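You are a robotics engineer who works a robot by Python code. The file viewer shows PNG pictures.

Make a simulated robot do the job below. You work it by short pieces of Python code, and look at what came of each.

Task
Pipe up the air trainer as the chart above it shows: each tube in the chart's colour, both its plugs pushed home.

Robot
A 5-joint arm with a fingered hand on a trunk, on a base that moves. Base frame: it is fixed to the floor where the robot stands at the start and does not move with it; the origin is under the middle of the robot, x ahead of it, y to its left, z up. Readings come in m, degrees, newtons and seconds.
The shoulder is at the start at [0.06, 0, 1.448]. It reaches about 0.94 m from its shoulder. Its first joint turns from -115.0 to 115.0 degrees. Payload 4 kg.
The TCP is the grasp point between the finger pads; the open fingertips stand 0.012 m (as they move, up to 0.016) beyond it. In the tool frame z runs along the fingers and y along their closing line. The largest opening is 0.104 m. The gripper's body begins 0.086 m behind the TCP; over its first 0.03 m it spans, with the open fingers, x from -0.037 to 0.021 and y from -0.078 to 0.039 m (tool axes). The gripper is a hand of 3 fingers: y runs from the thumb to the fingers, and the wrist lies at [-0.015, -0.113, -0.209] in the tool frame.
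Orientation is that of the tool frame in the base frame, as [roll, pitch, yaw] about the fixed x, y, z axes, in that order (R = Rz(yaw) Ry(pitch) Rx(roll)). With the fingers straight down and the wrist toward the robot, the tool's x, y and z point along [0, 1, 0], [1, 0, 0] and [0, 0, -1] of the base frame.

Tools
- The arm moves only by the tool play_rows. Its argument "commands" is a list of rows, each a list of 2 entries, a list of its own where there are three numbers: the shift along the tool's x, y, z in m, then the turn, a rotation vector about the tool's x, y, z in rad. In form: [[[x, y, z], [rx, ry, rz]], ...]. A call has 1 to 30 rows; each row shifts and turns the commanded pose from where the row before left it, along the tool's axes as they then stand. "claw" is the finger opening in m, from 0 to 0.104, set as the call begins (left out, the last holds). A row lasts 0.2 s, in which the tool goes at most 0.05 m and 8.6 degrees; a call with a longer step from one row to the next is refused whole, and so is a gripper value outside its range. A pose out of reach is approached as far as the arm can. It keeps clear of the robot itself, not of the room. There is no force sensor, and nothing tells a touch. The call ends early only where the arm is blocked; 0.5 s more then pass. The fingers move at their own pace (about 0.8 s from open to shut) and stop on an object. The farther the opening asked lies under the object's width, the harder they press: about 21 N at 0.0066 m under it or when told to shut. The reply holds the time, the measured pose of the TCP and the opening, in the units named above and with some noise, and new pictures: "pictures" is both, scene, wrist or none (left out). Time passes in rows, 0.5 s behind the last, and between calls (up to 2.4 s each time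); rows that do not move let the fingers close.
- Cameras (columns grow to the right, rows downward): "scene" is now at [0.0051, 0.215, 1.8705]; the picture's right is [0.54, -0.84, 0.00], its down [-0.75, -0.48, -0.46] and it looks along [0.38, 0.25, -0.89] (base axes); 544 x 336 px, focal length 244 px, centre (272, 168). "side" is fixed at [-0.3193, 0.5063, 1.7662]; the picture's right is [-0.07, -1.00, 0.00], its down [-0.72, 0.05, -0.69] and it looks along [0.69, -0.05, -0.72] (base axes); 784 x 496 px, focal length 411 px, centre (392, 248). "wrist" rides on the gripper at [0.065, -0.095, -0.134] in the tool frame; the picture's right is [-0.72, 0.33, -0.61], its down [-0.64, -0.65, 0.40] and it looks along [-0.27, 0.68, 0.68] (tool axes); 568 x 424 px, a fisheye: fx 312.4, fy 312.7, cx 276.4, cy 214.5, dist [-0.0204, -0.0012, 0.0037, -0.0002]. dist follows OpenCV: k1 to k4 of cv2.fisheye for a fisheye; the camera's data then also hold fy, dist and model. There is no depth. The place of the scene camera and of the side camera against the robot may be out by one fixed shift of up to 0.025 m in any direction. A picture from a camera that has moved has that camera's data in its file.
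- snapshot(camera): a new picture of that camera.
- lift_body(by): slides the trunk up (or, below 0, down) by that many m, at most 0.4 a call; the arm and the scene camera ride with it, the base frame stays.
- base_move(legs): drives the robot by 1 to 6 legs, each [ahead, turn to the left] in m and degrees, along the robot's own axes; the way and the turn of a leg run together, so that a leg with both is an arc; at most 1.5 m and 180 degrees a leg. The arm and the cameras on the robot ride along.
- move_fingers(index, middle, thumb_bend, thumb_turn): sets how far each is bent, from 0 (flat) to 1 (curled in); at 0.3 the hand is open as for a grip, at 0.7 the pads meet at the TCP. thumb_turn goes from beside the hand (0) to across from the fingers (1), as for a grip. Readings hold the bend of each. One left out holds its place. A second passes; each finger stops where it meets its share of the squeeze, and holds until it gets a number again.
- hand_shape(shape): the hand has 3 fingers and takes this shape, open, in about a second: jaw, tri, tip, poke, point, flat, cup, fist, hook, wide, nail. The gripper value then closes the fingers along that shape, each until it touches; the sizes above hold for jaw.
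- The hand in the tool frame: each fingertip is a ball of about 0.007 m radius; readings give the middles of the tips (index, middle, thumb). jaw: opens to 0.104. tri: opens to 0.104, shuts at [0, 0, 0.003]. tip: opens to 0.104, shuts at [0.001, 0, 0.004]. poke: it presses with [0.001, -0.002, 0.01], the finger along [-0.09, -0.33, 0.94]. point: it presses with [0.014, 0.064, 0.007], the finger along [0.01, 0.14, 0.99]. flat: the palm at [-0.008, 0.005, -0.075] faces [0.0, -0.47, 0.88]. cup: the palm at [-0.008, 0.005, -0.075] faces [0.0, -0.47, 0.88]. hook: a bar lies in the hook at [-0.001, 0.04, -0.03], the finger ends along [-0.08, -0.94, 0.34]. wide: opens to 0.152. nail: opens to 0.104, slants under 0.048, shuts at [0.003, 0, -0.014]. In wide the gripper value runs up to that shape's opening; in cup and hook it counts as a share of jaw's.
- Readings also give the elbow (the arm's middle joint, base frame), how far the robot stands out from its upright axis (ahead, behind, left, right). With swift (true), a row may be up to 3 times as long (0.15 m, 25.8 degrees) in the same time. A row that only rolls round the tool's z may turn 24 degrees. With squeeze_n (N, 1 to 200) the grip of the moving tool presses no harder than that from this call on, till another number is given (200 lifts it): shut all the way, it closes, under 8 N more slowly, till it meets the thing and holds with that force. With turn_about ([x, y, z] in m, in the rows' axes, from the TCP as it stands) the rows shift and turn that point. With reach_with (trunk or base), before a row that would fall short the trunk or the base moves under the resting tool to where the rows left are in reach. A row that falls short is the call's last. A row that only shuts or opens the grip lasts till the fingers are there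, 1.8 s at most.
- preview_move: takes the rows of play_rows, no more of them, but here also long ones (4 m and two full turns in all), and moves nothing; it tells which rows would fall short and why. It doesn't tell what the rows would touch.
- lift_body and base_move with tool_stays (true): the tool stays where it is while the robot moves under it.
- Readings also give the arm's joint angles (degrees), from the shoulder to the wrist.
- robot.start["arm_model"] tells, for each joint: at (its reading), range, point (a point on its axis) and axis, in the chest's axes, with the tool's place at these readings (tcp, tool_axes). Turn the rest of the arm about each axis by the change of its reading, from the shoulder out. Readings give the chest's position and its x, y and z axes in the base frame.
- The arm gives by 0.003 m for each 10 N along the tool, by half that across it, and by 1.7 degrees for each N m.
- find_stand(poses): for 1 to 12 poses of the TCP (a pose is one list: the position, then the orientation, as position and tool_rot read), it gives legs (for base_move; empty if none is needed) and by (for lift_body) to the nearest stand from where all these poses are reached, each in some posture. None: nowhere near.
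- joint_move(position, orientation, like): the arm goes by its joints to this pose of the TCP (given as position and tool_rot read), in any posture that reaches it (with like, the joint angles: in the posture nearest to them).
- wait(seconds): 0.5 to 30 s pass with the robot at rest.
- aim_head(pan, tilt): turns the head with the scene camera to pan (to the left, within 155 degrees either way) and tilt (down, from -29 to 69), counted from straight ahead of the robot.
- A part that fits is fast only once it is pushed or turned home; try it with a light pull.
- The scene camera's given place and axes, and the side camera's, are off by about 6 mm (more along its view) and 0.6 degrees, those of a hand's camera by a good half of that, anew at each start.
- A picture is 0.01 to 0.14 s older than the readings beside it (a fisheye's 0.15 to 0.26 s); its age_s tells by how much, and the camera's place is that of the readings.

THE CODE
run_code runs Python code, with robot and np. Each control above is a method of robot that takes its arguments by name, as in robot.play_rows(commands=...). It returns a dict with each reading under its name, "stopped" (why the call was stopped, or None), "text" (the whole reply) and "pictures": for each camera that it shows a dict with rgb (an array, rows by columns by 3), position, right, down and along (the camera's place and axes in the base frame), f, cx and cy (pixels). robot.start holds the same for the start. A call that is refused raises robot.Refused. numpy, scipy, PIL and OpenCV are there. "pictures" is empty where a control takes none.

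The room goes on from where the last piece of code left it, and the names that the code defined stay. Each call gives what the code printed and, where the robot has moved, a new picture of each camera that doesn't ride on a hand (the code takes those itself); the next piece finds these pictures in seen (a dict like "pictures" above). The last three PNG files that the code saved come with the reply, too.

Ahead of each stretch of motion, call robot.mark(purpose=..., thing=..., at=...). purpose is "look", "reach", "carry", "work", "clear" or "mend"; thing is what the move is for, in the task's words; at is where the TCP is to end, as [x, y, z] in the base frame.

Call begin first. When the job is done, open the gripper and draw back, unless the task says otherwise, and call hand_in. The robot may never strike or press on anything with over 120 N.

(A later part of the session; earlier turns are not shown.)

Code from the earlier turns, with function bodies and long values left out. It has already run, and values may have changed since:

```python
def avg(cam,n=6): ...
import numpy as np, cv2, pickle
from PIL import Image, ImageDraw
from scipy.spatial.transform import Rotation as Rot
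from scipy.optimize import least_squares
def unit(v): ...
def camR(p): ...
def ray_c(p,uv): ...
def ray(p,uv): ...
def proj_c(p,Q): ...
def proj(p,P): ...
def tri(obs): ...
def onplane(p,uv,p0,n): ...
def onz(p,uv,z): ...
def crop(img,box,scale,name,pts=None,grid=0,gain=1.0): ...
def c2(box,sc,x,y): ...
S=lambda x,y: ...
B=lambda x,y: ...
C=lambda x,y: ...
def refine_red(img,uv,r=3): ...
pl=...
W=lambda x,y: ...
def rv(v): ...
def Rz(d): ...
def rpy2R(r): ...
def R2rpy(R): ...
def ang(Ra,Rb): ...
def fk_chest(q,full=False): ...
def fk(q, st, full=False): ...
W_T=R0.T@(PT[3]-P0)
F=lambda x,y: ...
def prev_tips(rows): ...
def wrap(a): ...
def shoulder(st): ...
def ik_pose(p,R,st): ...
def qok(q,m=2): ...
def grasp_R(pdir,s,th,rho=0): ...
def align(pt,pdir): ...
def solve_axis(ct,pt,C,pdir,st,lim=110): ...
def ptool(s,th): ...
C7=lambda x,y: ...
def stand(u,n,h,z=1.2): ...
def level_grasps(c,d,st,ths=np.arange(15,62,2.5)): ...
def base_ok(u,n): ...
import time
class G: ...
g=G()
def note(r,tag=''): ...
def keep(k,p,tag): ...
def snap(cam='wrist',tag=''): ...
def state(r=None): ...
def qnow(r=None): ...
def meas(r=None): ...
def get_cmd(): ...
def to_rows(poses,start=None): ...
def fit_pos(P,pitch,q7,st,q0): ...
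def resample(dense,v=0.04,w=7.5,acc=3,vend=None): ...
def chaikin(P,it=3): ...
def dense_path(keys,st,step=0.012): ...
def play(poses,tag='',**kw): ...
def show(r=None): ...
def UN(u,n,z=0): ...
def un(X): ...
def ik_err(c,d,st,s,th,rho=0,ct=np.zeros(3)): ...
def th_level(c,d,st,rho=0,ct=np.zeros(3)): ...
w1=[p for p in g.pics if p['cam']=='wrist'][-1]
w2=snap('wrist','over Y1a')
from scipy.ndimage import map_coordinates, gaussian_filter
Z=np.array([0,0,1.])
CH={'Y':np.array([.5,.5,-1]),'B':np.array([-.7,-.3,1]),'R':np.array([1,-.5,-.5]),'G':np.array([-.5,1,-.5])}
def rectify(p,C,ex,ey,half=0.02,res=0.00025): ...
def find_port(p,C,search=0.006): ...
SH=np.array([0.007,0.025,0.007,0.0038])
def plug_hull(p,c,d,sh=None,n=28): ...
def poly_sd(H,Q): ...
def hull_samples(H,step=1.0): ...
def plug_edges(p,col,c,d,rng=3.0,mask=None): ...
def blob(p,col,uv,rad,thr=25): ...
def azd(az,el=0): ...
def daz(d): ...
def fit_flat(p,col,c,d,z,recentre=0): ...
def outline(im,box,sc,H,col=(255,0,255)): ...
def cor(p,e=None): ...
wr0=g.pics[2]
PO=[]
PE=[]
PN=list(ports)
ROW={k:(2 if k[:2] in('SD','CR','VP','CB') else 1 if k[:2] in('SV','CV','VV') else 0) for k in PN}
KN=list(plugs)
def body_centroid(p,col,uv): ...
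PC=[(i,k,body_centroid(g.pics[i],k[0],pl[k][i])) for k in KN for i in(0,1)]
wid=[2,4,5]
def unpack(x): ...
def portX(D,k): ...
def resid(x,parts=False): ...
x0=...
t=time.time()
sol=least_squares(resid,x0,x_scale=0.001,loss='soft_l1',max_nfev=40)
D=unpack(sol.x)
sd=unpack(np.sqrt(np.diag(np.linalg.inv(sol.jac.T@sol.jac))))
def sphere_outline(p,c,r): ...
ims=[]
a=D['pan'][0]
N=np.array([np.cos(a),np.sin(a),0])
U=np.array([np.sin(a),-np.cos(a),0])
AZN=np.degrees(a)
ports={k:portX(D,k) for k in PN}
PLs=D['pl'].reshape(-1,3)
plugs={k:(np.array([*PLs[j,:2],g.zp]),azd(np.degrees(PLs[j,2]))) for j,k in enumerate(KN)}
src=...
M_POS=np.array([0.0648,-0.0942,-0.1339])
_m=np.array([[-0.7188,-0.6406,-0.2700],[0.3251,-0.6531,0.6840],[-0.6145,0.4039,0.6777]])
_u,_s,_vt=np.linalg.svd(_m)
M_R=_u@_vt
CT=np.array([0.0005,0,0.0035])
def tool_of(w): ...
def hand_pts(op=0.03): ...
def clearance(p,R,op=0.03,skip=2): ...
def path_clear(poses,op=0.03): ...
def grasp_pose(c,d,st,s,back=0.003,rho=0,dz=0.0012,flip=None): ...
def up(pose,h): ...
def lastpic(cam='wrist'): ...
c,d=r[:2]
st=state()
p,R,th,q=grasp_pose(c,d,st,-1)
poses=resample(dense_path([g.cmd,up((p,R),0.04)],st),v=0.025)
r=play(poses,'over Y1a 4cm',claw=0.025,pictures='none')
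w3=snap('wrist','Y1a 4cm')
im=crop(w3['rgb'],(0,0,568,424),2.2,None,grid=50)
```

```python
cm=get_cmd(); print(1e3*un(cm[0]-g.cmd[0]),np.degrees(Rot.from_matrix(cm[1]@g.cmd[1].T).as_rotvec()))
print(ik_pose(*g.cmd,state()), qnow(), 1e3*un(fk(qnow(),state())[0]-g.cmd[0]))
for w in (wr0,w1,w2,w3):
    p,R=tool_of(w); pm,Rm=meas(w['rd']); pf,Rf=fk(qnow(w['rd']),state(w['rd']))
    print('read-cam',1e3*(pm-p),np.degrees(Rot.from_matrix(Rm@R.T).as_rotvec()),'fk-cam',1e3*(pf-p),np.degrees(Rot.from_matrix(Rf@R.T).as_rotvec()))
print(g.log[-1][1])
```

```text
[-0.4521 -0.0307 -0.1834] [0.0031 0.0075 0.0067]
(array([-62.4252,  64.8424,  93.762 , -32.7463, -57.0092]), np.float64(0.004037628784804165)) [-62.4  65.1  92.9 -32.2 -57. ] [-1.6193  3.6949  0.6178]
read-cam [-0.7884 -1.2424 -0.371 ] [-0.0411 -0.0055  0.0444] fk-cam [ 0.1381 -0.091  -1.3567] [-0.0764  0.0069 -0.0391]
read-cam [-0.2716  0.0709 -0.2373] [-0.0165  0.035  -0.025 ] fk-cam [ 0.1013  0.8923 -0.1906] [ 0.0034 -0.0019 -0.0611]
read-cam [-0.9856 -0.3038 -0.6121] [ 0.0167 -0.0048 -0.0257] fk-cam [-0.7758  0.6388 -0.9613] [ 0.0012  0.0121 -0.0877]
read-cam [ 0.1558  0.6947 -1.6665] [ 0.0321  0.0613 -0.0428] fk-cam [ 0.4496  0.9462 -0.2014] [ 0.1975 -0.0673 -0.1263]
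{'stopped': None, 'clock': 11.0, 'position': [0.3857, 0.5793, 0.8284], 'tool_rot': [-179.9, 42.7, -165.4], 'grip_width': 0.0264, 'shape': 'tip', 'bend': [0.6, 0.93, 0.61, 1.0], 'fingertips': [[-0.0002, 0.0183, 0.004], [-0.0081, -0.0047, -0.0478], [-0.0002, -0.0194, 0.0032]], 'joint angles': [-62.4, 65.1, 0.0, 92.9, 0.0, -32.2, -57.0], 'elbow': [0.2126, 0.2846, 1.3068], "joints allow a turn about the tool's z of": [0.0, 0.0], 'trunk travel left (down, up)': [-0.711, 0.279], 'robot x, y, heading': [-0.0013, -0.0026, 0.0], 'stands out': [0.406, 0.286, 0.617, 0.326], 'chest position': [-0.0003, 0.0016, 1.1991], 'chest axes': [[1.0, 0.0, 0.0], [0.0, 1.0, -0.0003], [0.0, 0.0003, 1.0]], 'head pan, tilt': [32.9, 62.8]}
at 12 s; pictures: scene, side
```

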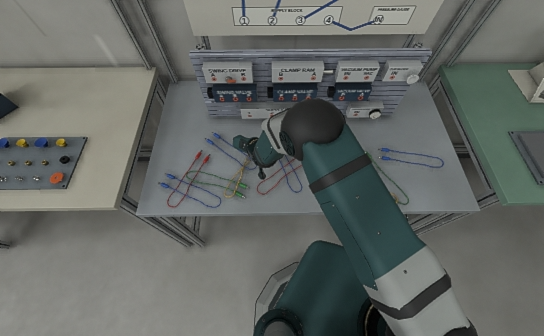

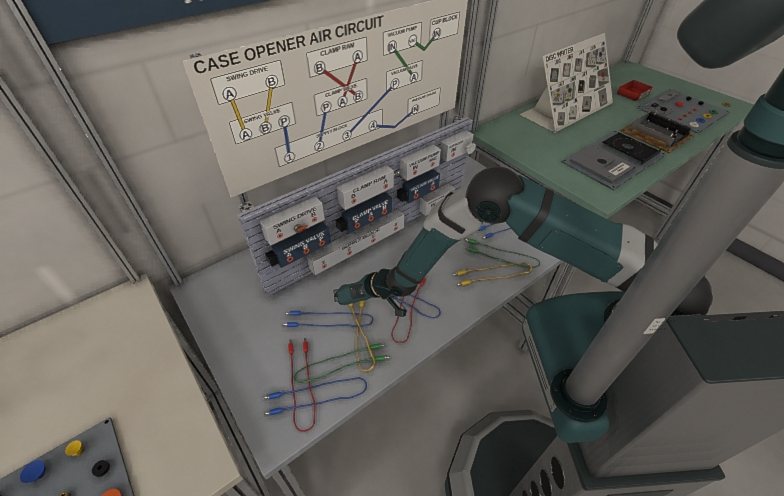

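```python
src=r'''
def port_obs(p,keys=None,search=0.004,thr=0.8,add=True,verbose=True):
    pc=cor(p); out={}
    for k in keys or PN:
        X=ports[k]; Q=(X-pc['position'])@camR(pc)
        if Q[2]<0.03 or (X-pc['position'])@N<0.02: continue
        uv=proj(pc,X); h,w=p['rgb'].shape[:2]
        if not(14<uv[0]<w-14 and 14<uv[1]<h-14): continue
        Xf,uv,sc=find_port(pc,X,search)
        if sc>thr:
            out[k]=(Xf,uv,sc)
            if verbose: print('  pic',p['id'],k,np.round(1e3*un(Xf-X),1),round(sc,2))
            if add and not any(o[0]==p['id'] and o[1]==k for o in g.PO): g.PO.append((p['id'],k,uv,sc))
    return out
def plug_obs(p,k,c,d,recentre=0,add=True):
    pc=cor(p); r=fit_flat(pc,k[0],c,d,g.zp,recentre)
    if r is None: print(k,'not found'); return None
    print('  pic',p['id'],k,un(r[0]),'az %.1f n %d rms %.2f'%(daz(r[1]),len(r[2]),r[3]))
    if add and r[3]<0.45:
        g.LO[:]=[o for o in g.LO if not(o[0]==p['id'] and o[1]==k)]
        g.LO.append((p['id'],k,proj(pc,np.array([r[0]+0.012*r[1],r[0]-0.012*r[1]])),r[0],r[1]))
    return r
def adjust(verbose=True,psig=(0.0005,0.0008)):
    global N,U,AZN
    from scipy.sparse import lil_matrix
    ids=sorted({o[0] for o in g.PO+g.LO+g.PC}); wid=[i for i in ids if g.pics[i]['cam']=='wrist']; KN=sorted({o[1] for o in g.LO+g.PC})
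    init={k:plugs[k] for k in KN if k in plugs}; init.update({o[1]:(o[3],o[4]) for o in g.LO})
    lay=[('wrist',6),('scene',6),('side',6),('pan',2),('rows',3),('pu',20),('zt',1),('pl',3*len(KN)),('pic',6*len(wid))]
    def unpack(x):
        D={}; i=0
        for nme,n in lay: D[nme]=x[i:i+n]; i+=n
        return D
    byp={i:([o for o in g.PO if o[0]==i],[o for o in g.LO if o[0]==i],[o for o in g.PC if o[0]==i]) for i in ids}
    Rs={i:camR(g.pics[i]) for i in ids}; rowi=np.array([ROW[k] for k in PN]); azn=np.radians(AZN)
    def world(D):
        a=D['pan'][0]; n=np.array([np.cos(a),np.sin(a),0]); u=np.array([np.sin(a),-np.cos(a),0])
        PXs=np.outer(D['pu'],u)+n*D['pan'][1]+np.outer(D['rows'][rowi],Z); L=D['pl'].reshape(-1,3)
        return PXs,np.c_[L[:,:2],np.full(len(L),D['zt'][0])],np.c_[np.cos(L[:,2]),np.sin(L[:,2]),np.zeros(len(L))]
    pk={}
    for i in ids:
        a,b,c=byp[i]; w=g.pics[i]['cam']=='wrist'
        pk[i]=([PN.index(o[1]) for o in a],[KN.index(o[1]) for o in b],[KN.index(o[1]) for o in c],
               np.array([o[2] for o in a]+[o[2][0] for o in b]+[o[2][1] for o in b]+[o[2] for o in c]),np.array([0.15 if w else 0.25]*len(a)+[0.3]*2*len(b)+[0.45]*len(c)))
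    def res(x):
        D=unpack(x); PXs,C,Dd=world(D); out=[]
        for i in ids:
            p=g.pics[i]; e=D[p['cam']]
            if i in wid: e=e+D['pic'][6*wid.index(i):][:6]
            a,b,c,uv,sg=pk[i]; X=np.vstack([PXs[a],C[b]+.012*Dd[b],C[b]-.012*Dd[b],C[c]-.002*Dd[c]])
            out.append(((proj_c(p,((X-p['position'])@Rs[i]-e[:3])@rv(e[3:]))-uv)/sg[:,None]).ravel())
        e=D['wrist']
        for T,uv,sg in g.FO: out.append((proj_c(g.pics[2],((np.array(T)-M_POS)@M_R-e[:3])@rv(e[3:]))-uv)/sg)
        out+=[e/np.repeat([0.003,0.005],3),D['scene']/np.repeat([0.015,0.01],3),D['side']/np.repeat([0.015,0.01],3),D['pic']/np.tile(np.repeat(psig,3),len(wid)),
              (D['pl'][2::3]-x0[-6*len(wid)-3*len(KN):][2:3*len(KN):3])/0.08,[(D['rows'][0]+D['rows'][2]-2*D['rows'][1])/0.0003],[(D['zt'][0]-z)/s for z,s in g.ZO]]
        return np.concatenate(out)
    x0=np.r_[g.cal['wrist'],g.cal['scene'],g.cal['side'],azn,ports['S1']@N,ports['S1'][2],ports['SV_A'][2],ports['SD_A'][2],[ports[k]@U for k in PN],g.zp,
             np.ravel([[*init[k][0][:2],np.arctan2(init[k][1][1],init[k][1][0])] for k in KN]),np.zeros(6*len(wid))]
    x=x0.copy()
    for it in range(4):
        r=res(x)
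        if it<2: J=np.array([(res(x+1e-6*e)-r)/1e-6 for e in np.eye(len(x))]).T
        W=1/np.sqrt(np.sqrt(1+(r/2)**2)); Jw=J*W[:,None]; x=x-np.linalg.solve(Jw.T@Jw,Jw.T@(r*W))
    D=unpack(x); sd=unpack(np.sqrt(np.diag(np.linalg.inv(Jw.T@Jw)))); PXs,C,Dd=world(D)
    a=D['pan'][0]; N=np.array([np.cos(a),np.sin(a),0]); U=np.array([np.sin(a),-np.cos(a),0]); AZN=np.degrees(a)
    for k in('wrist','scene','side'): g.cal[k]=D[k].copy()
    g.zp=float(D['zt'][0]); ports.update(dict(zip(PN,PXs))); g.fitpl={k:(C[j],Dd[j]) for j,k in enumerate(KN)}; g.picerr=dict(zip(wid,D['pic'].reshape(-1,6)))
    if verbose:
        print('rms %.2f'%np.sqrt(np.mean(res(x)**2)),'wrist',np.round(D['wrist']*1e3,1),'+-',np.round(sd['wrist']*1e3,1)); print('az %.2f n0 %.4f+-%.4f'%(AZN,D['pan'][1],sd['pan'][1]),'rows',D['rows'],'zp %.4f+-%.4f'%(g.zp,sd['zt'][0]),'S1 u %.4f'%D['pu'][15],'pic rms',np.round(1e3*np.sqrt((D['pic'].reshape(-1,6)**2).mean(0)),2))
'''
open('lib6.py','w').write(src); exec(src)
g.PO=list(PO); g.PC=list(PC); g.LO=[]; g.ZO=[]
g.FO=[(wr0['rd']['fingertips'][0],np.array([290.0,204.5]),1.2),(wr0['rd']['fingertips'][1],np.array([306.3,220]),1.2),(wr0['rd']['fingertips'][2],np.array([226,366.5]),2.0),(w2['rd']['fingertips'][0],np.array([278.7,248.5]),1.0),(w2['rd']['fingertips'][2],np.array([251.2,307]),1.2)]
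for i,k,r in PE: plug_obs(g.pics[i],k,*plugs[k],recentre=5)
for k in('Y1a','Y1b','B1a','B1b','B3a'): plug_obs(w3,k,*plugs[k])
port_obs(w3)
t=time.time(); adjust(); print(time.time()-t); plugs.update(g.fitpl); print(un(plugs['Y1a'][0]),daz(plugs['Y1a'][1])); print(g.picerr)
plug_obs(w3,'Y1a',*plugs['Y1a'],add=False);
```

```text
pic 5 Y1a [-0.2634  0.6443  0.7851] az -19.3 n 95 rms 0.18
  pic 5 Y1b [-0.2353  0.6235  0.7851] az -41.0 n 108 rms 0.26
  pic 5 B1a [-0.4104  0.706   0.7851] az 53.2 n 56 rms 0.29
  pic 5 B1b [-0.4356  0.6763  0.7851] az 54.0 n 56 rms 0.26
  pic 5 R1a [-0.4725  0.6129  0.7851] az -25.0 n 73 rms 0.20
  pic 5 R1b [-0.4394  0.5938  0.7851] az -28.9 n 79 rms 0.20
  pic 5 B3a [-0.1835  0.6555  0.7851] az 25.7 n 91 rms 0.15
  pic 5 B3b [-0.1483  0.669   0.7851] az 17.1 n 85 rms 0.19
  pic 4 B1a [-0.4138  0.7053  0.7851] az 53.2 n 45 rms 0.27
  pic 4 B1b [-0.4387  0.6754  0.7851] az 54.4 n 45 rms 0.26
  pic 4 R1a [-0.4756  0.6119  0.7851] az -24.9 n 49 rms 0.19
  pic 4 R1b [-0.4421  0.5928  0.7851] az -28.0 n 51 rms 0.20
  pic 4 Y1a [-0.2663  0.6434  0.7851] az -19.4 n 48 rms 0.13
  pic 2 B4a [0.2699 0.6274 0.7851] az 79.1 n 44 rms 0.22
  pic 2 B4b [0.2624 0.588  0.7851] az 79.4 n 48 rms 0.23
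  pic 8 Y1a [-0.2641  0.646   0.7851] az -20.3 n 106 rms 0.48
  pic 8 Y1b [-0.2357  0.6253  0.7851] az -41.7 n 130 rms 0.60
  pic 8 B1a [-0.4127  0.7085  0.7851] az 53.8 n 52 rms 0.23
  pic 8 B1b [-0.4382  0.6783  0.7851] az 53.2 n 51 rms 0.23
  pic 8 B3a [-0.1831  0.6577  0.7851] az 26.3 n 102 rms 0.31
  pic 8 SV_P [ 0.6 -0.   1.7] 0.96
  pic 8 S2 [0.9 0.  1.7] 0.98
rms 0.60 wrist [-1.2 -1.4 -4.2 -5.4 -1.6 -3.5] +- [0.4 0.7 1.  3.4 1.4 1.3]
az 33.80 n0 0.7629+-0.0014 rows [0.8387 0.9336 1.0284] zp 0.7871+-0.0008 S1 u -0.2709 pic rms [0.34 0.7  0.21 0.58 0.34 0.52]
0.5634324550628662
[-0.264   0.6431  0.7871] -19.34586337147867
{2: array([-0.    , -0.0001, -0.    ,  0.    , -0.    ,  0.    ]), 4: array([-0.0002,  0.0013, -0.0002, -0.001 , -0.0005, -0.0008]), 5: array([ 0.0006, -0.0005, -0.0002,  0.0004,  0.0005, -0.0001]), 8: array([-0.0004, -0.0004,  0.0003,  0.0003,  0.    ,  0.0007])}
  pic 8 Y1a [-0.2638  0.6438  0.7871] az -20.0 n 107 rms 0.40
at 12 s; pictures: none, as the robot has not moved
```

```python
g.cmd=get_cmd(); st=state()
c,d=plugs['Y1a']; d=azd(-19.6)
p,R,th,q=grasp_pose(c,d,st,-1); print(th,q)
poses=resample(dense_path([g.cmd,up((p,R),0.014)],st),v=0.012,acc=2); poses+=[poses[-1]]*2; print(len(poses))
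r=play(poses,'over Y1a 14mm',pictures='wrist'); show(); print(ik_pose(*g.cmd,state())[0])
w4=lastpic(); print(1e3*un(tool_of(w4)[0]-g.cmd[0]),np.degrees(Rot.from_matrix(tool_of(w4)[1]@g.cmd[1].T).as_rotvec()))
w5=snap(); print(1e3*un(tool_of(w5)[0]-g.cmd[0]),np.degrees(Rot.from_matrix(tool_of(w5)[1]@g.cmd[1].T).as_rotvec()),w5['age_s'])
box=(170,200,350,360); im=crop(w5['rgb'],box,6,None,grid=20)
for k in ('Y1a','Y1b'): outline(im,box,6,plug_hull(cor(w5),*plugs[k]))
im.save('a.png')
```

```text
42.217092647365334 [-62.4794  70.4741  89.7082 -33.919  -56.4474]
5
t 12.6 tcp unz [-0.2658  0.64    0.8055] err mm (u,n,z) [-0.1  1.6  0.3] rot err [-0.17 -0.23  0.3 ] w 0.0264 q [-62.6  68.4  90.8 -32.9 -56.8] chest [-0.0003  0.0016  0.      1.1991]
[-62.4794  68.3186  91.2954 -33.3507 -56.4474]
[-2.0805  2.3657  0.1093] [-0.2517 -0.1138  0.2669]
[-2.0805  2.3657  0.1093] [-0.2517 -0.1138  0.2669] 0.211
at 13 s; pictures: scene, side, a.png
```

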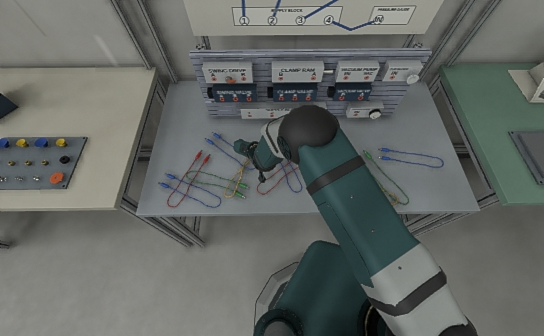

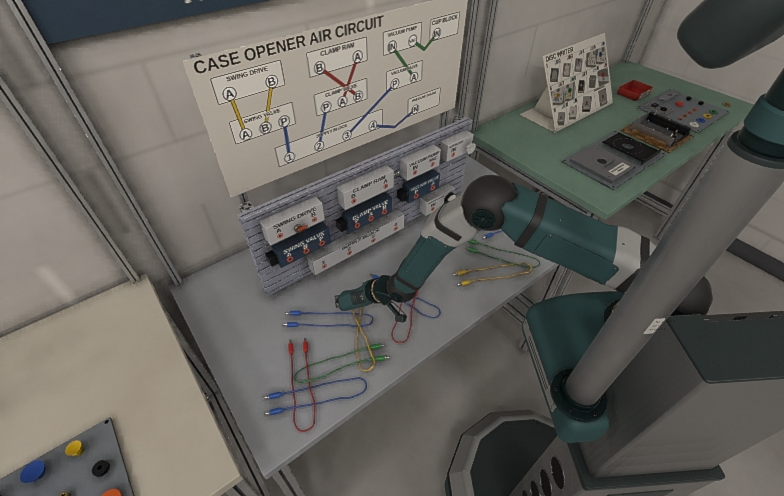

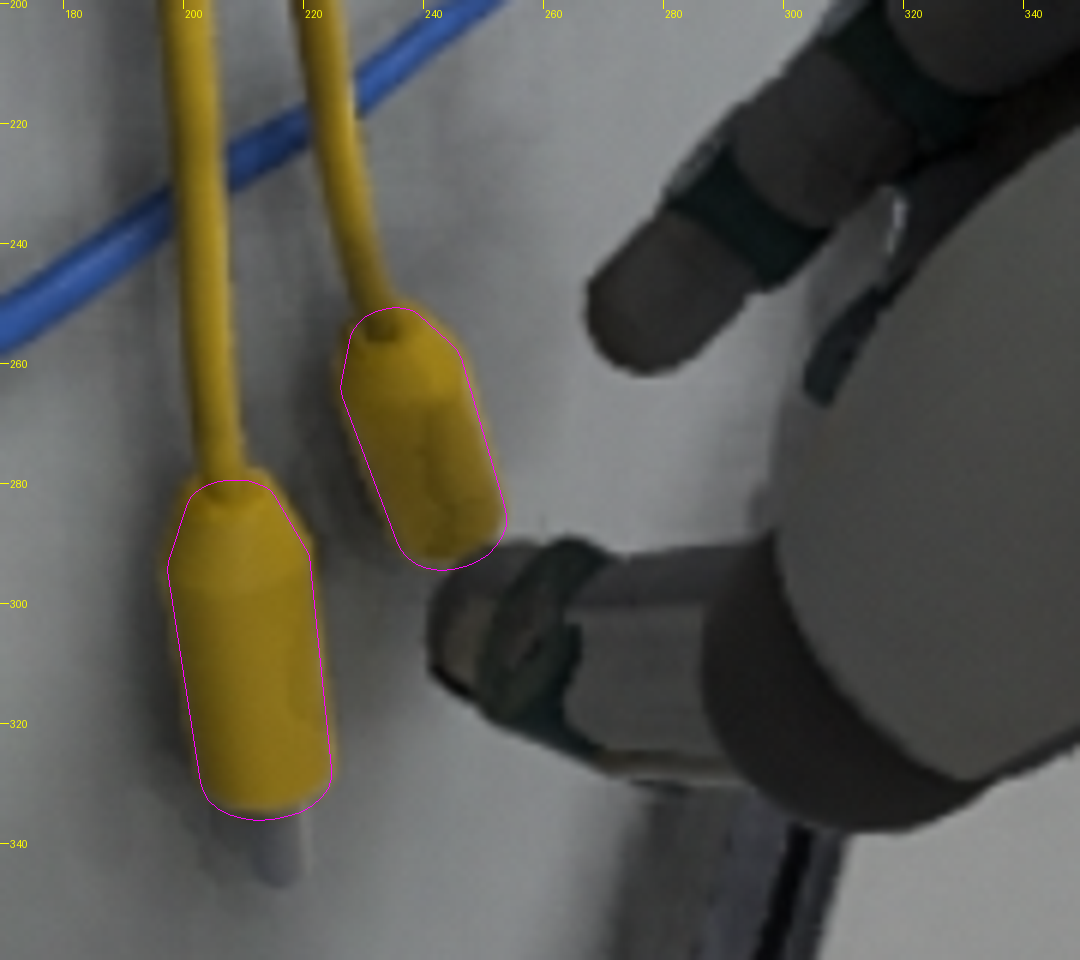

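```python
src=r'''
def best_pose(w):
    """mean of the three noisy accounts of the hand's pose that come with a wrist picture"""
    L=[tool_of(w),meas(w['rd']),fk(qnow(w['rd']),state(w['rd']))]
    return .4*L[0][0]+.4*L[1][0]+.2*L[2][0],Rot.from_matrix([l[1] for l in L]).mean([.45,.45,.1]).as_matrix()
def steady(w):
    if w['cam']=='wrist' and 'pos0' not in w and 'position' in w['rd']:
        p,R=best_pose(w); w['pos0']=(w['position'],camR(w)); w['position']=p+R@M_POS; w['right'],w['down'],w['along']=(R@M_R).T
    return w
def refit(p,R,st):
    """nearest pose that fits the five joints: same TCP, hand pitch and roll"""
    q,_=ik_pose(p,R,st); return fk(fit_pos(p,q[1]+q[2]+q[3],q[4],st,q),st)
def perr(w):
    p,R=tool_of(w); return 'pic %d off cmd mm %s deg %s'%(w['id'],np.round(1e3*un(p-w['cmd'][0]),1),np.round(un(np.degrees(Rot.from_matrix(R@w['cmd'][1].T).as_rotvec())),2))
'''
open('lib7.py','w').write(src); exec(src)
for w in g.pics:
    if w['cam']=='wrist': steady(w)
for k in('Y1a','Y1b','B1a','B1b','B3a'): plug_obs(w5,k,*plugs[k])
for k in('Y1a','Y1b'): plug_obs(w3,k,*plugs[k])
port_obs(w5); adjust(psig=(0.0004,0.0007)); plugs.update(g.fitpl); print(un(plugs['Y1a'][0]),daz(plugs['Y1a'][1])); print(g.picerr)
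c,d=plugs['Y1a']; p,R,th,q=grasp_pose(c,d,st,-1,dz=0.0008)
err=tool_of(w5)[0]-g.cmd[0]; print(perr(w5))
tgt=refit(p-err*[.8,.8,0],R,st); print(un(tgt[0]-g.cmd[0]))
poses=resample(dense_path([g.cmd,tgt],st,0.003),v=0.005,acc=1.5,vend=2); poses+=[poses[-1]]; print(len(poses))
r=play(poses,'at Y1a',pictures='wrist'); show(); print(ik_pose(*g.cmd,state())[0])
w6=steady(lastpic()); print(perr(w6)); pt,Rt=tool_of(w6); print('pinch centre - plug',1e3*np.array([(pt+Rt@CT-c)@d,(pt+Rt@CT-c)@np.cross(Z,d),(pt+Rt@CT-c)[2]]))
im=crop(w6['rgb'],box,6,None,grid=20)
for k in ('Y1a','Y1b'): outline(im,box,6,plug_hull(cor(w6),*plugs[k]))
im.save('a.png')
```

```text
pic 10 Y1a [-0.2638  0.6416  0.7871] az -19.5 n 109 rms 0.32
  pic 10 Y1b [-0.236   0.6213  0.7871] az -40.7 n 135 rms 0.40
  pic 10 B1a [-0.409   0.703   0.7871] az 52.1 n 51 rms 0.25
  pic 10 B1b [-0.4337  0.6736  0.7871] az 53.7 n 50 rms 0.30
  pic 10 B3a [-0.1844  0.6531  0.7871] az 25.0 n 106 rms 0.23
  pic 8 Y1a [-0.2638  0.6431  0.7871] az -19.6 n 107 rms 0.33
  pic 8 Y1b [-0.2358  0.6226  0.7871] az -41.1 n 130 rms 0.40
rms 0.60 wrist [-1.2 -1.6 -4.5 -6.3 -1.3 -3.5] +- [0.4 0.7 0.9 3.2 1.2 1.2]
az 33.74 n0 0.7627+-0.0012 rows [0.8382 0.9331 1.0281] zp 0.7866+-0.0006 S1 u -0.2718 pic rms [0.33 0.58 0.13 0.57 0.35 0.37]
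[-0.2649  0.6426  0.7866] -19.584831405492338
{2: array([-0.    , -0.0001, -0.    ,  0.0001, -0.    ,  0.    ]), 4: array([-0.0003,  0.0012, -0.0002, -0.0012, -0.0006, -0.0007]), 5: array([ 0.0006, -0.0003,  0.0002,  0.0002,  0.0005,  0.    ]), 8: array([-0.0003, -0.0004,  0.0001,  0.0002, -0.0001,  0.0004]), 10: array([ 0.0001, -0.0001, -0.0001,  0.0004,  0.0002,  0.0002])}
pic 10 off cmd mm [-1.3  1.9  0.3] deg [ 0.04 -0.27  0.29]
[ 0.0009 -0.0016 -0.0149]
5
t 13.8 tcp unz [-0.2639  0.6367  0.7914] err mm (u,n,z) [1.6 0.3 1.1] rot err [ 0.19 -0.14  0.08] w 0.0268 q [-62.5  70.5  90.1 -34.5 -56.4] chest [-0.0004  0.0015  0.      1.1992]
[-62.4721  70.4882  89.9663 -34.1264 -56.3629]
pic 11 off cmd mm [1.2 0.6 1.2] deg [0.16 0.06 0.05]
pinch centre - plug [-3.1471 -2.4318  2.0478]
at 14 s; pictures: scene, side, a.png
```

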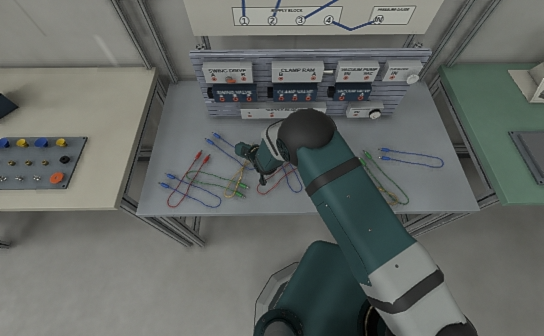

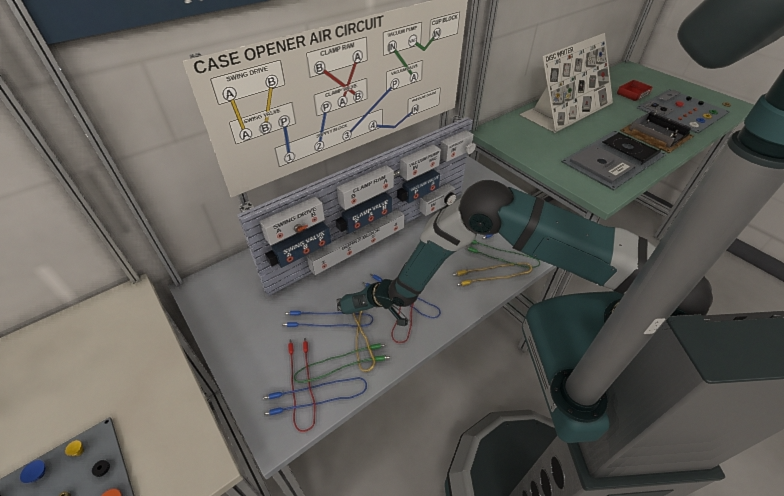

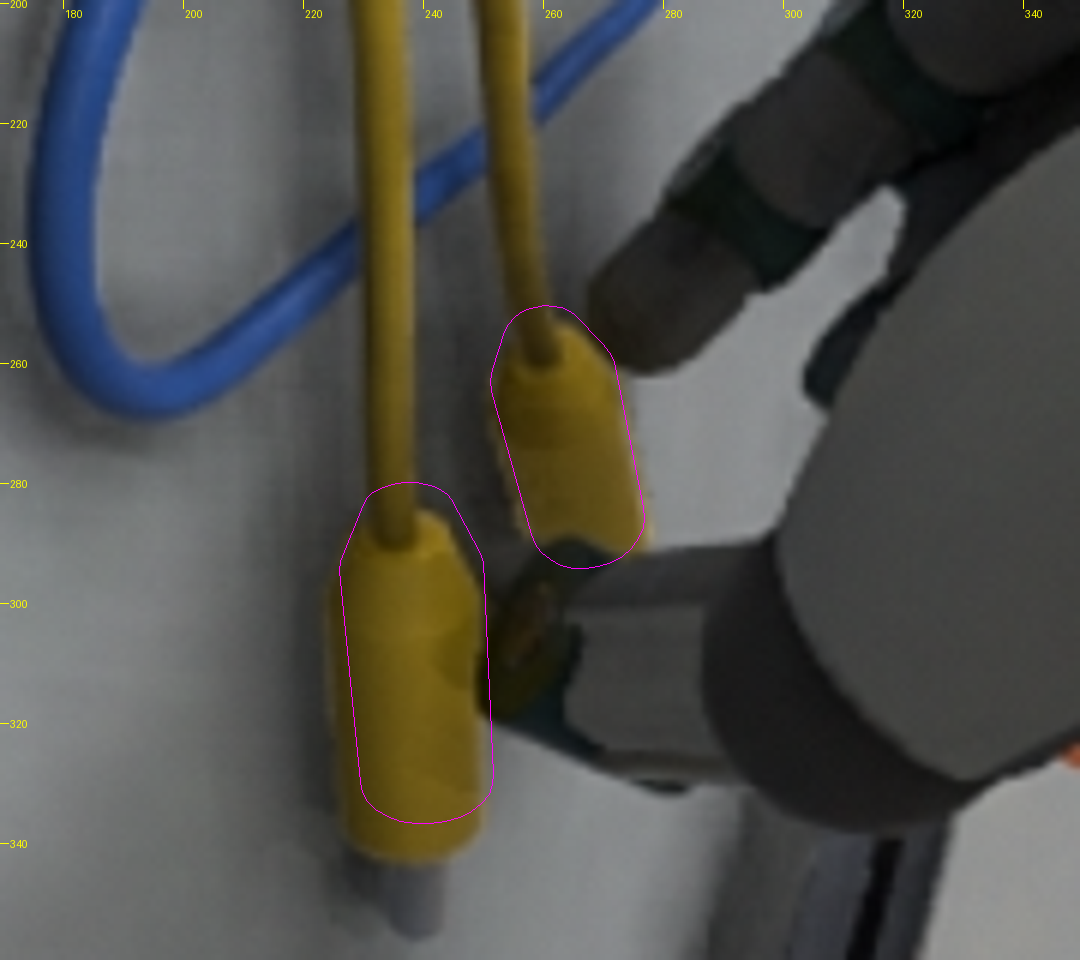

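```python
lat=np.cross(Z,d)
tgt=refit(g.cmd[0]+0.002*lat-0.0015*Z,g.cmd[1],st)
r=play([tgt,tgt],'settle Y1a',pictures='wrist'); show(); print(ik_pose(*g.cmd,state())[0])
w7=steady(lastpic()); print(perr(w7)); pt,Rt=tool_of(w7); print('pinch centre - plug',1e3*np.array([(pt+Rt@CT-c)@d,(pt+Rt@CT-c)@lat,(pt+Rt@CT-c)[2]]))
r=play([tgt],'close Y1a',claw=0.0,pictures='wrist'); show(); print(r['fingertips'],r['bend'])
w8=steady(lastpic()); print(perr(w8))
box=(200,210,330,350); ims=[]
for w in (w7,w8):
    im=crop(w['rgb'],box,5.3,None,grid=20,gain=1.5); outline(im,box,5.3,plug_hull(cor(w),*plugs['Y1a'])); ims.append(np.array(im))
Image.fromarray(np.hstack(ims)).save('a.png')
```

```text
t 14.9 tcp unz [-0.2649  0.638   0.791 ] err mm (u,n,z) [2.5 0.9 2.2] rot err [ 0.1  -0.31  0.06] w 0.0223 q [-62.6  70.6  89.7 -34.2 -56.5] chest [-0.0009 -0.0003  0.      1.1991]
[-62.6285  70.9509  89.0303 -33.6633 -56.2468]
pic 12 off cmd mm [2.  0.4 2.4] deg [ 0.24 -0.07  0.08]
pinch centre - plug [-3.0361 -1.2826  1.7277]
t 15.7 tcp unz [-0.2681  0.6378  0.7917] err mm (u,n,z) [-0.8  0.7  2.9] rot err [ 0.31 -0.26  0.06] w 0.0105 q [-62.6  70.7  89.6 -34.4 -56.4] chest [-0.0008  0.0001  0.0115  1.199 ]
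[[-0.0007, 0.0146, 0.0051], [-0.0081, -0.0047, -0.0478], [-0.0002, -0.0135, 0.0034]] [0.62, 0.93, 0.65, 1.0]
pic 13 off cmd mm [-0.   0.6  3.1] deg [0.42 0.11 0.07]
at 16 s; pictures: scene, side, a.png
```

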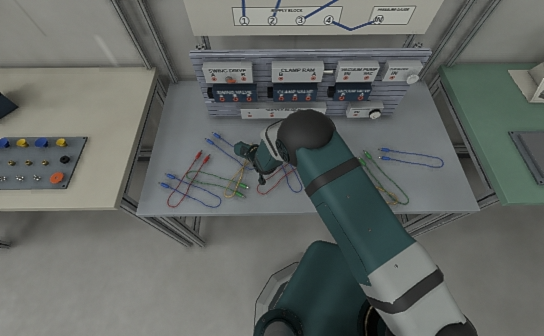

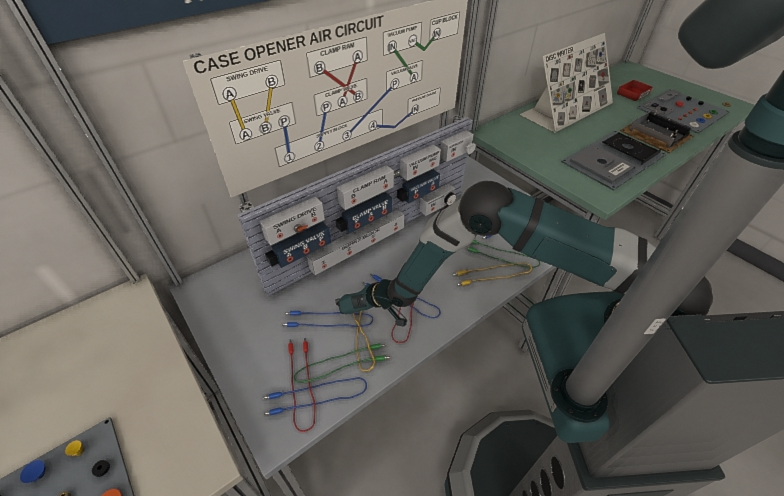

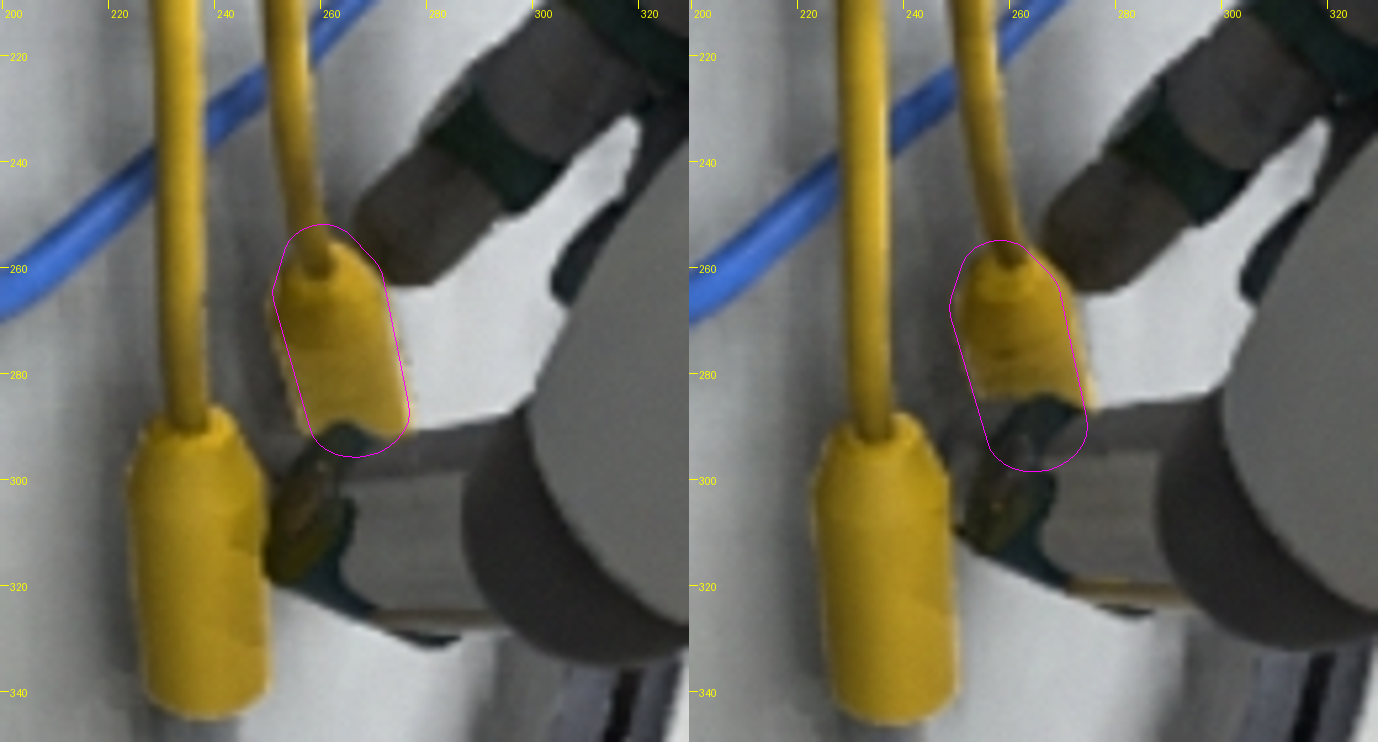

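```python
g.zc=0.002
o=solve_axis(CT,ptool(-1,th),ports['SV_A']-0.015*N,N,st)[0]
robot.mark(purpose='carry',thing='yellow tube plug to swing valve A',at=[float(x) for x in o[1]])
poses=resample(dense_path([g.cmd,up(g.cmd,0.05)],st),v=0.014,acc=3,vend=2); print(len(poses))
r=play(poses+[poses[-1]],'lift Y1a',pictures='wrist'); show(); print(r['fingertips'],r['bend'])
w9=steady(lastpic()); print(perr(w9))
box=(200,210,330,350); ims=[]
for w in (w8,w9):
    im=crop(w['rgb'],box,5.3,None,grid=20,gain=1.5); ims.append(np.array(im))
Image.fromarray(np.hstack(ims)).save('a.png')
crop(w9['rgb'],(0,0,568,424),1.6,'b.png')
```

```text
6
t 17.5 tcp unz [-0.2664  0.6358  0.8386] err mm (u,n,z) [ 0.9 -1.3 -0.2] rot err [ 0.05 -0.12  0.16] w 0.0067 q [-62.6  63.3  94.8 -31.9 -56.4] chest [0.0002 0.0003 0.     1.2   ]
[[0.0009, 0.0105, 0.0045], [-0.0098, -0.0026, -0.059], [0.0013, -0.0121, 0.0029]] [0.66, 1.0, 0.66, 1.0]
pic 14 off cmd mm [ 1.3 -0.6  0.3] deg [ 0.11 -0.07  0.14]
at 18 s; pictures: scene, side, a.png, b.png
```

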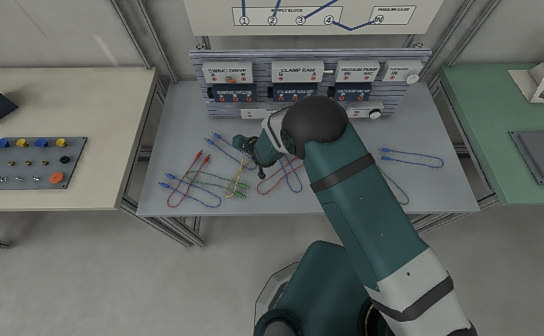

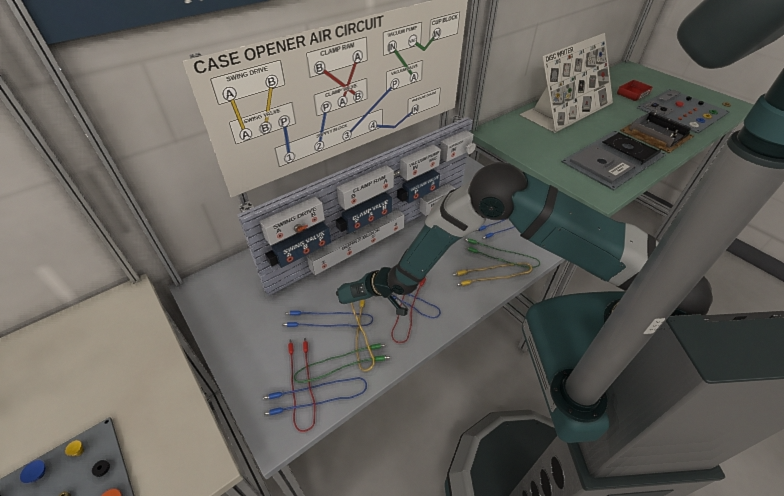

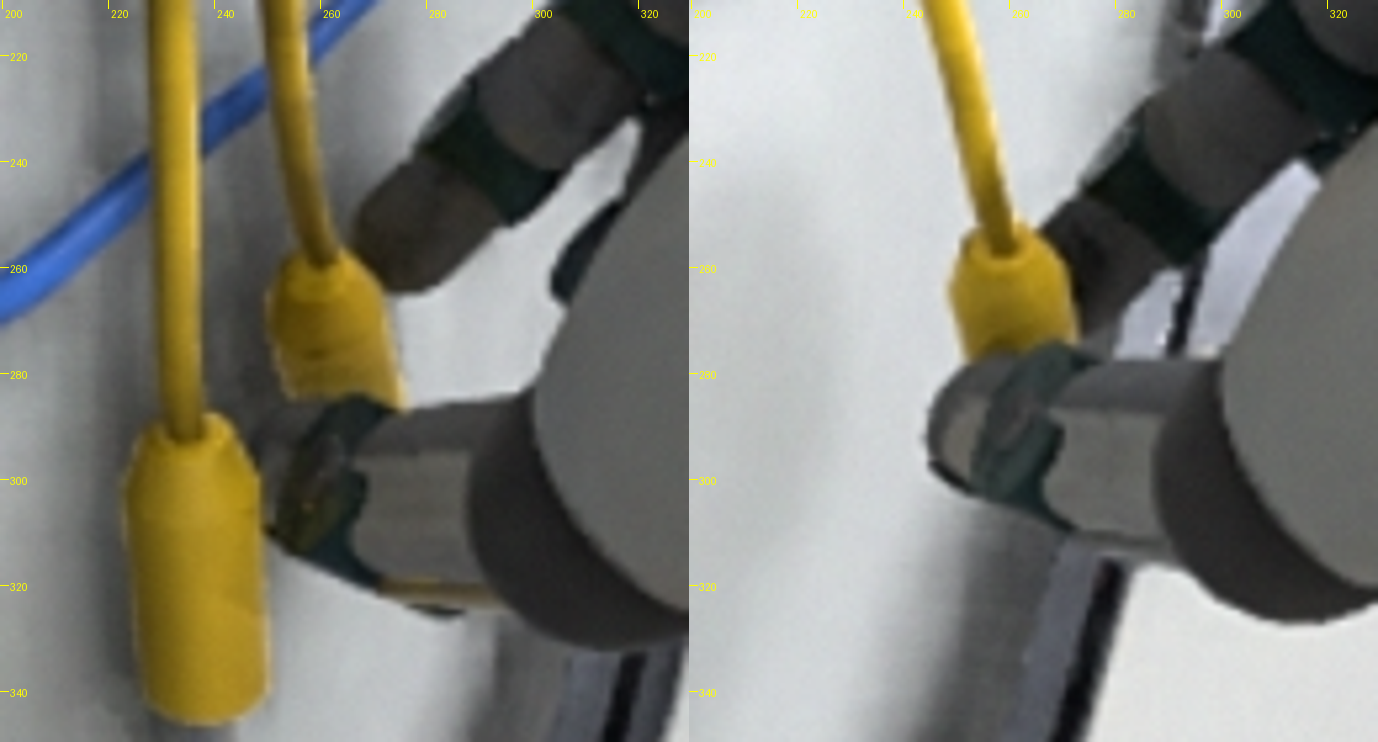

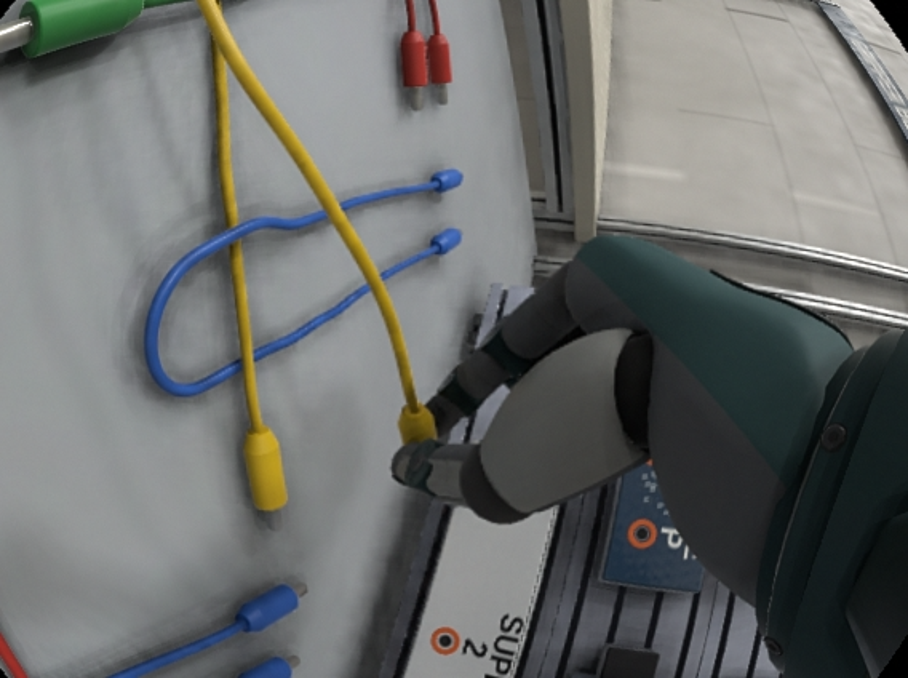

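```python
src=r'''
def tool_cam(w):
    """the wrist picture with its camera placed in the tool frame"""
    q=dict(w); q['position']=M_POS.copy(); q['right'],q['down'],q['along']=M_R.T; return cor(q)
def held_axes(x,s):
    t,k=np.radians(x[3]),np.radians(x[4]); d=np.array([s*np.cos(t)*np.cos(k),np.sin(k),np.sin(t)*np.cos(k)]); return np.array(x[:3]),d
def finger_mask(w,grow=2.0):
    wc=tool_cam(w); T=np.array(w['rd']['fingertips'][2]); M=np.zeros(w['rgb'].shape[:2],np.uint8)
    for dz,dy,r in((0,0,.0075),(-.004,-.001,.009),(-.008,-.003,.009),(-.016,-.005,.009),(-.024,-.008,.009)):
        c=T+[0,dy,dz]; uv=proj(wc,c); cv2.circle(M,(int(round(uv[0])),int(round(uv[1]))),int(312*r/np.linalg.norm(c-wc['position'])+grow),1,-1)
    return M>0
def fit_held(w,col,s,th,x0=None,sk=0,sig_y=0.0004,sig_k=2.0,sig_t=6,verbose=True,ymid=None):
    wc=tool_cam(w); T=np.array(w['rd']['fingertips']); mid=(T[0]+T[2])/2; mask=finger_mask(w)
    if ymid is not None: mid[1]=ymid
    x=np.r_[mid+0.003*ptool(s,th),th,sk] if x0 is None else np.array(x0,float)
    def pri(x):
        c,d=held_axes(x,s); a=c+d*((mid-c)@d); return np.r_[(a[1]-mid[1])/sig_y,(x[4]-sk)/sig_k,(x[3]-th)/sig_t,(c-mid)/0.01]
    for rng in(6,4,2.5,1.5,1.5):
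        E=plug_edges(wc,col,*held_axes(x,s),rng,mask)
        f=lambda x:np.r_[poly_sd(plug_hull(wc,*held_axes(x,s)),E)/0.6,pri(x)]
        so=least_squares(f,x,x_scale=[1e-3]*3+[3,3],loss='soft_l1'); x=so.x
    c,d=held_axes(x,s); r=poly_sd(plug_hull(wc,c,d),E); e=unit(np.cross(d,[0,1,0])); e=e if e[2]<0 else -e
    if verbose: print('held: along %.1f up %.1f y %.1f mm, tilt %.1f skew %.1f, n %d rms %.2f, sd'%(1e3*(c-mid)@d,1e3*(c-mid)@e,1e3*c[1],x[3],x[4],len(E),np.sqrt(np.mean(np.minimum(r**2,1)))),np.round(np.sqrt(np.diag(np.linalg.inv(so.jac.T@so.jac)))*[1e3,1e3,1e3,1,1],1))
    return x,E
def circ(p,c,d,r):
    e1=unit(np.cross(d,[0.3,0.5,0.8])); e2=np.cross(d,e1); a=np.linspace(0,2*np.pi,30)
    return proj(p,c+r*(np.outer(np.cos(a),e1)+np.outer(np.sin(a),e2)))
STEM=0.013
def draw_plug(im,box,sc,p,c,d,col=(255,0,255),rings=False):
    outline(im,box,sc,plug_hull(p,c,d),col); outline(im,box,sc,circ(p,c+d*(0.012+STEM),d,0.002),col)
    if rings: outline(im,box,sc,circ(p,c-d*0.012,d,0.006),(0,255,255)); outline(im,box,sc,circ(p,c-d*0.018,d,0.0037),(0,255,255))
'''
open('lib8.py','w').write(src); exec(src)
xh,E=fit_held(w9,'Y',-1,th)
box=(230,240,300,320); sc=10
im=crop(w9['rgb'],box,sc,None,pts=[(*e,'',(0,0,255)) for e in E[::2]],gain=1.4); draw_plug(im,box,sc,tool_cam(w9),*held_axes(xh,-1),rings=True)
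im2=crop(w9['rgb'],box,sc,None,gain=1.4)
Image.fromarray(np.hstack([np.array(im),np.array(im2)])).save('a.png')
# stem length and the shape from the close pictures
box=(140,230,230,345); im=crop(w3['rgb'],box,8,None,gain=1.5)
for k in('Y1a','Y1b'):
    r=plug_obs(w3,k,*plugs[k],add=False); draw_plug(im,box,8,cor(w3),r[0],r[1],rings=True)
im.save('b.png')
```

```text
held: along -1.3 up -0.8 y -1.4 mm, tilt 44.8 skew 0.9, n 56 rms 0.32, sd [0.5 0.8 1.  1.3 1.8]
  pic 8 Y1a [-0.2647  0.6436  0.7866] az -19.9 n 108 rms 0.39
  pic 8 Y1b [-0.2366  0.6229  0.7866] az -41.3 n 131 rms 0.48
at 18 s; pictures: a.png, b.png
```

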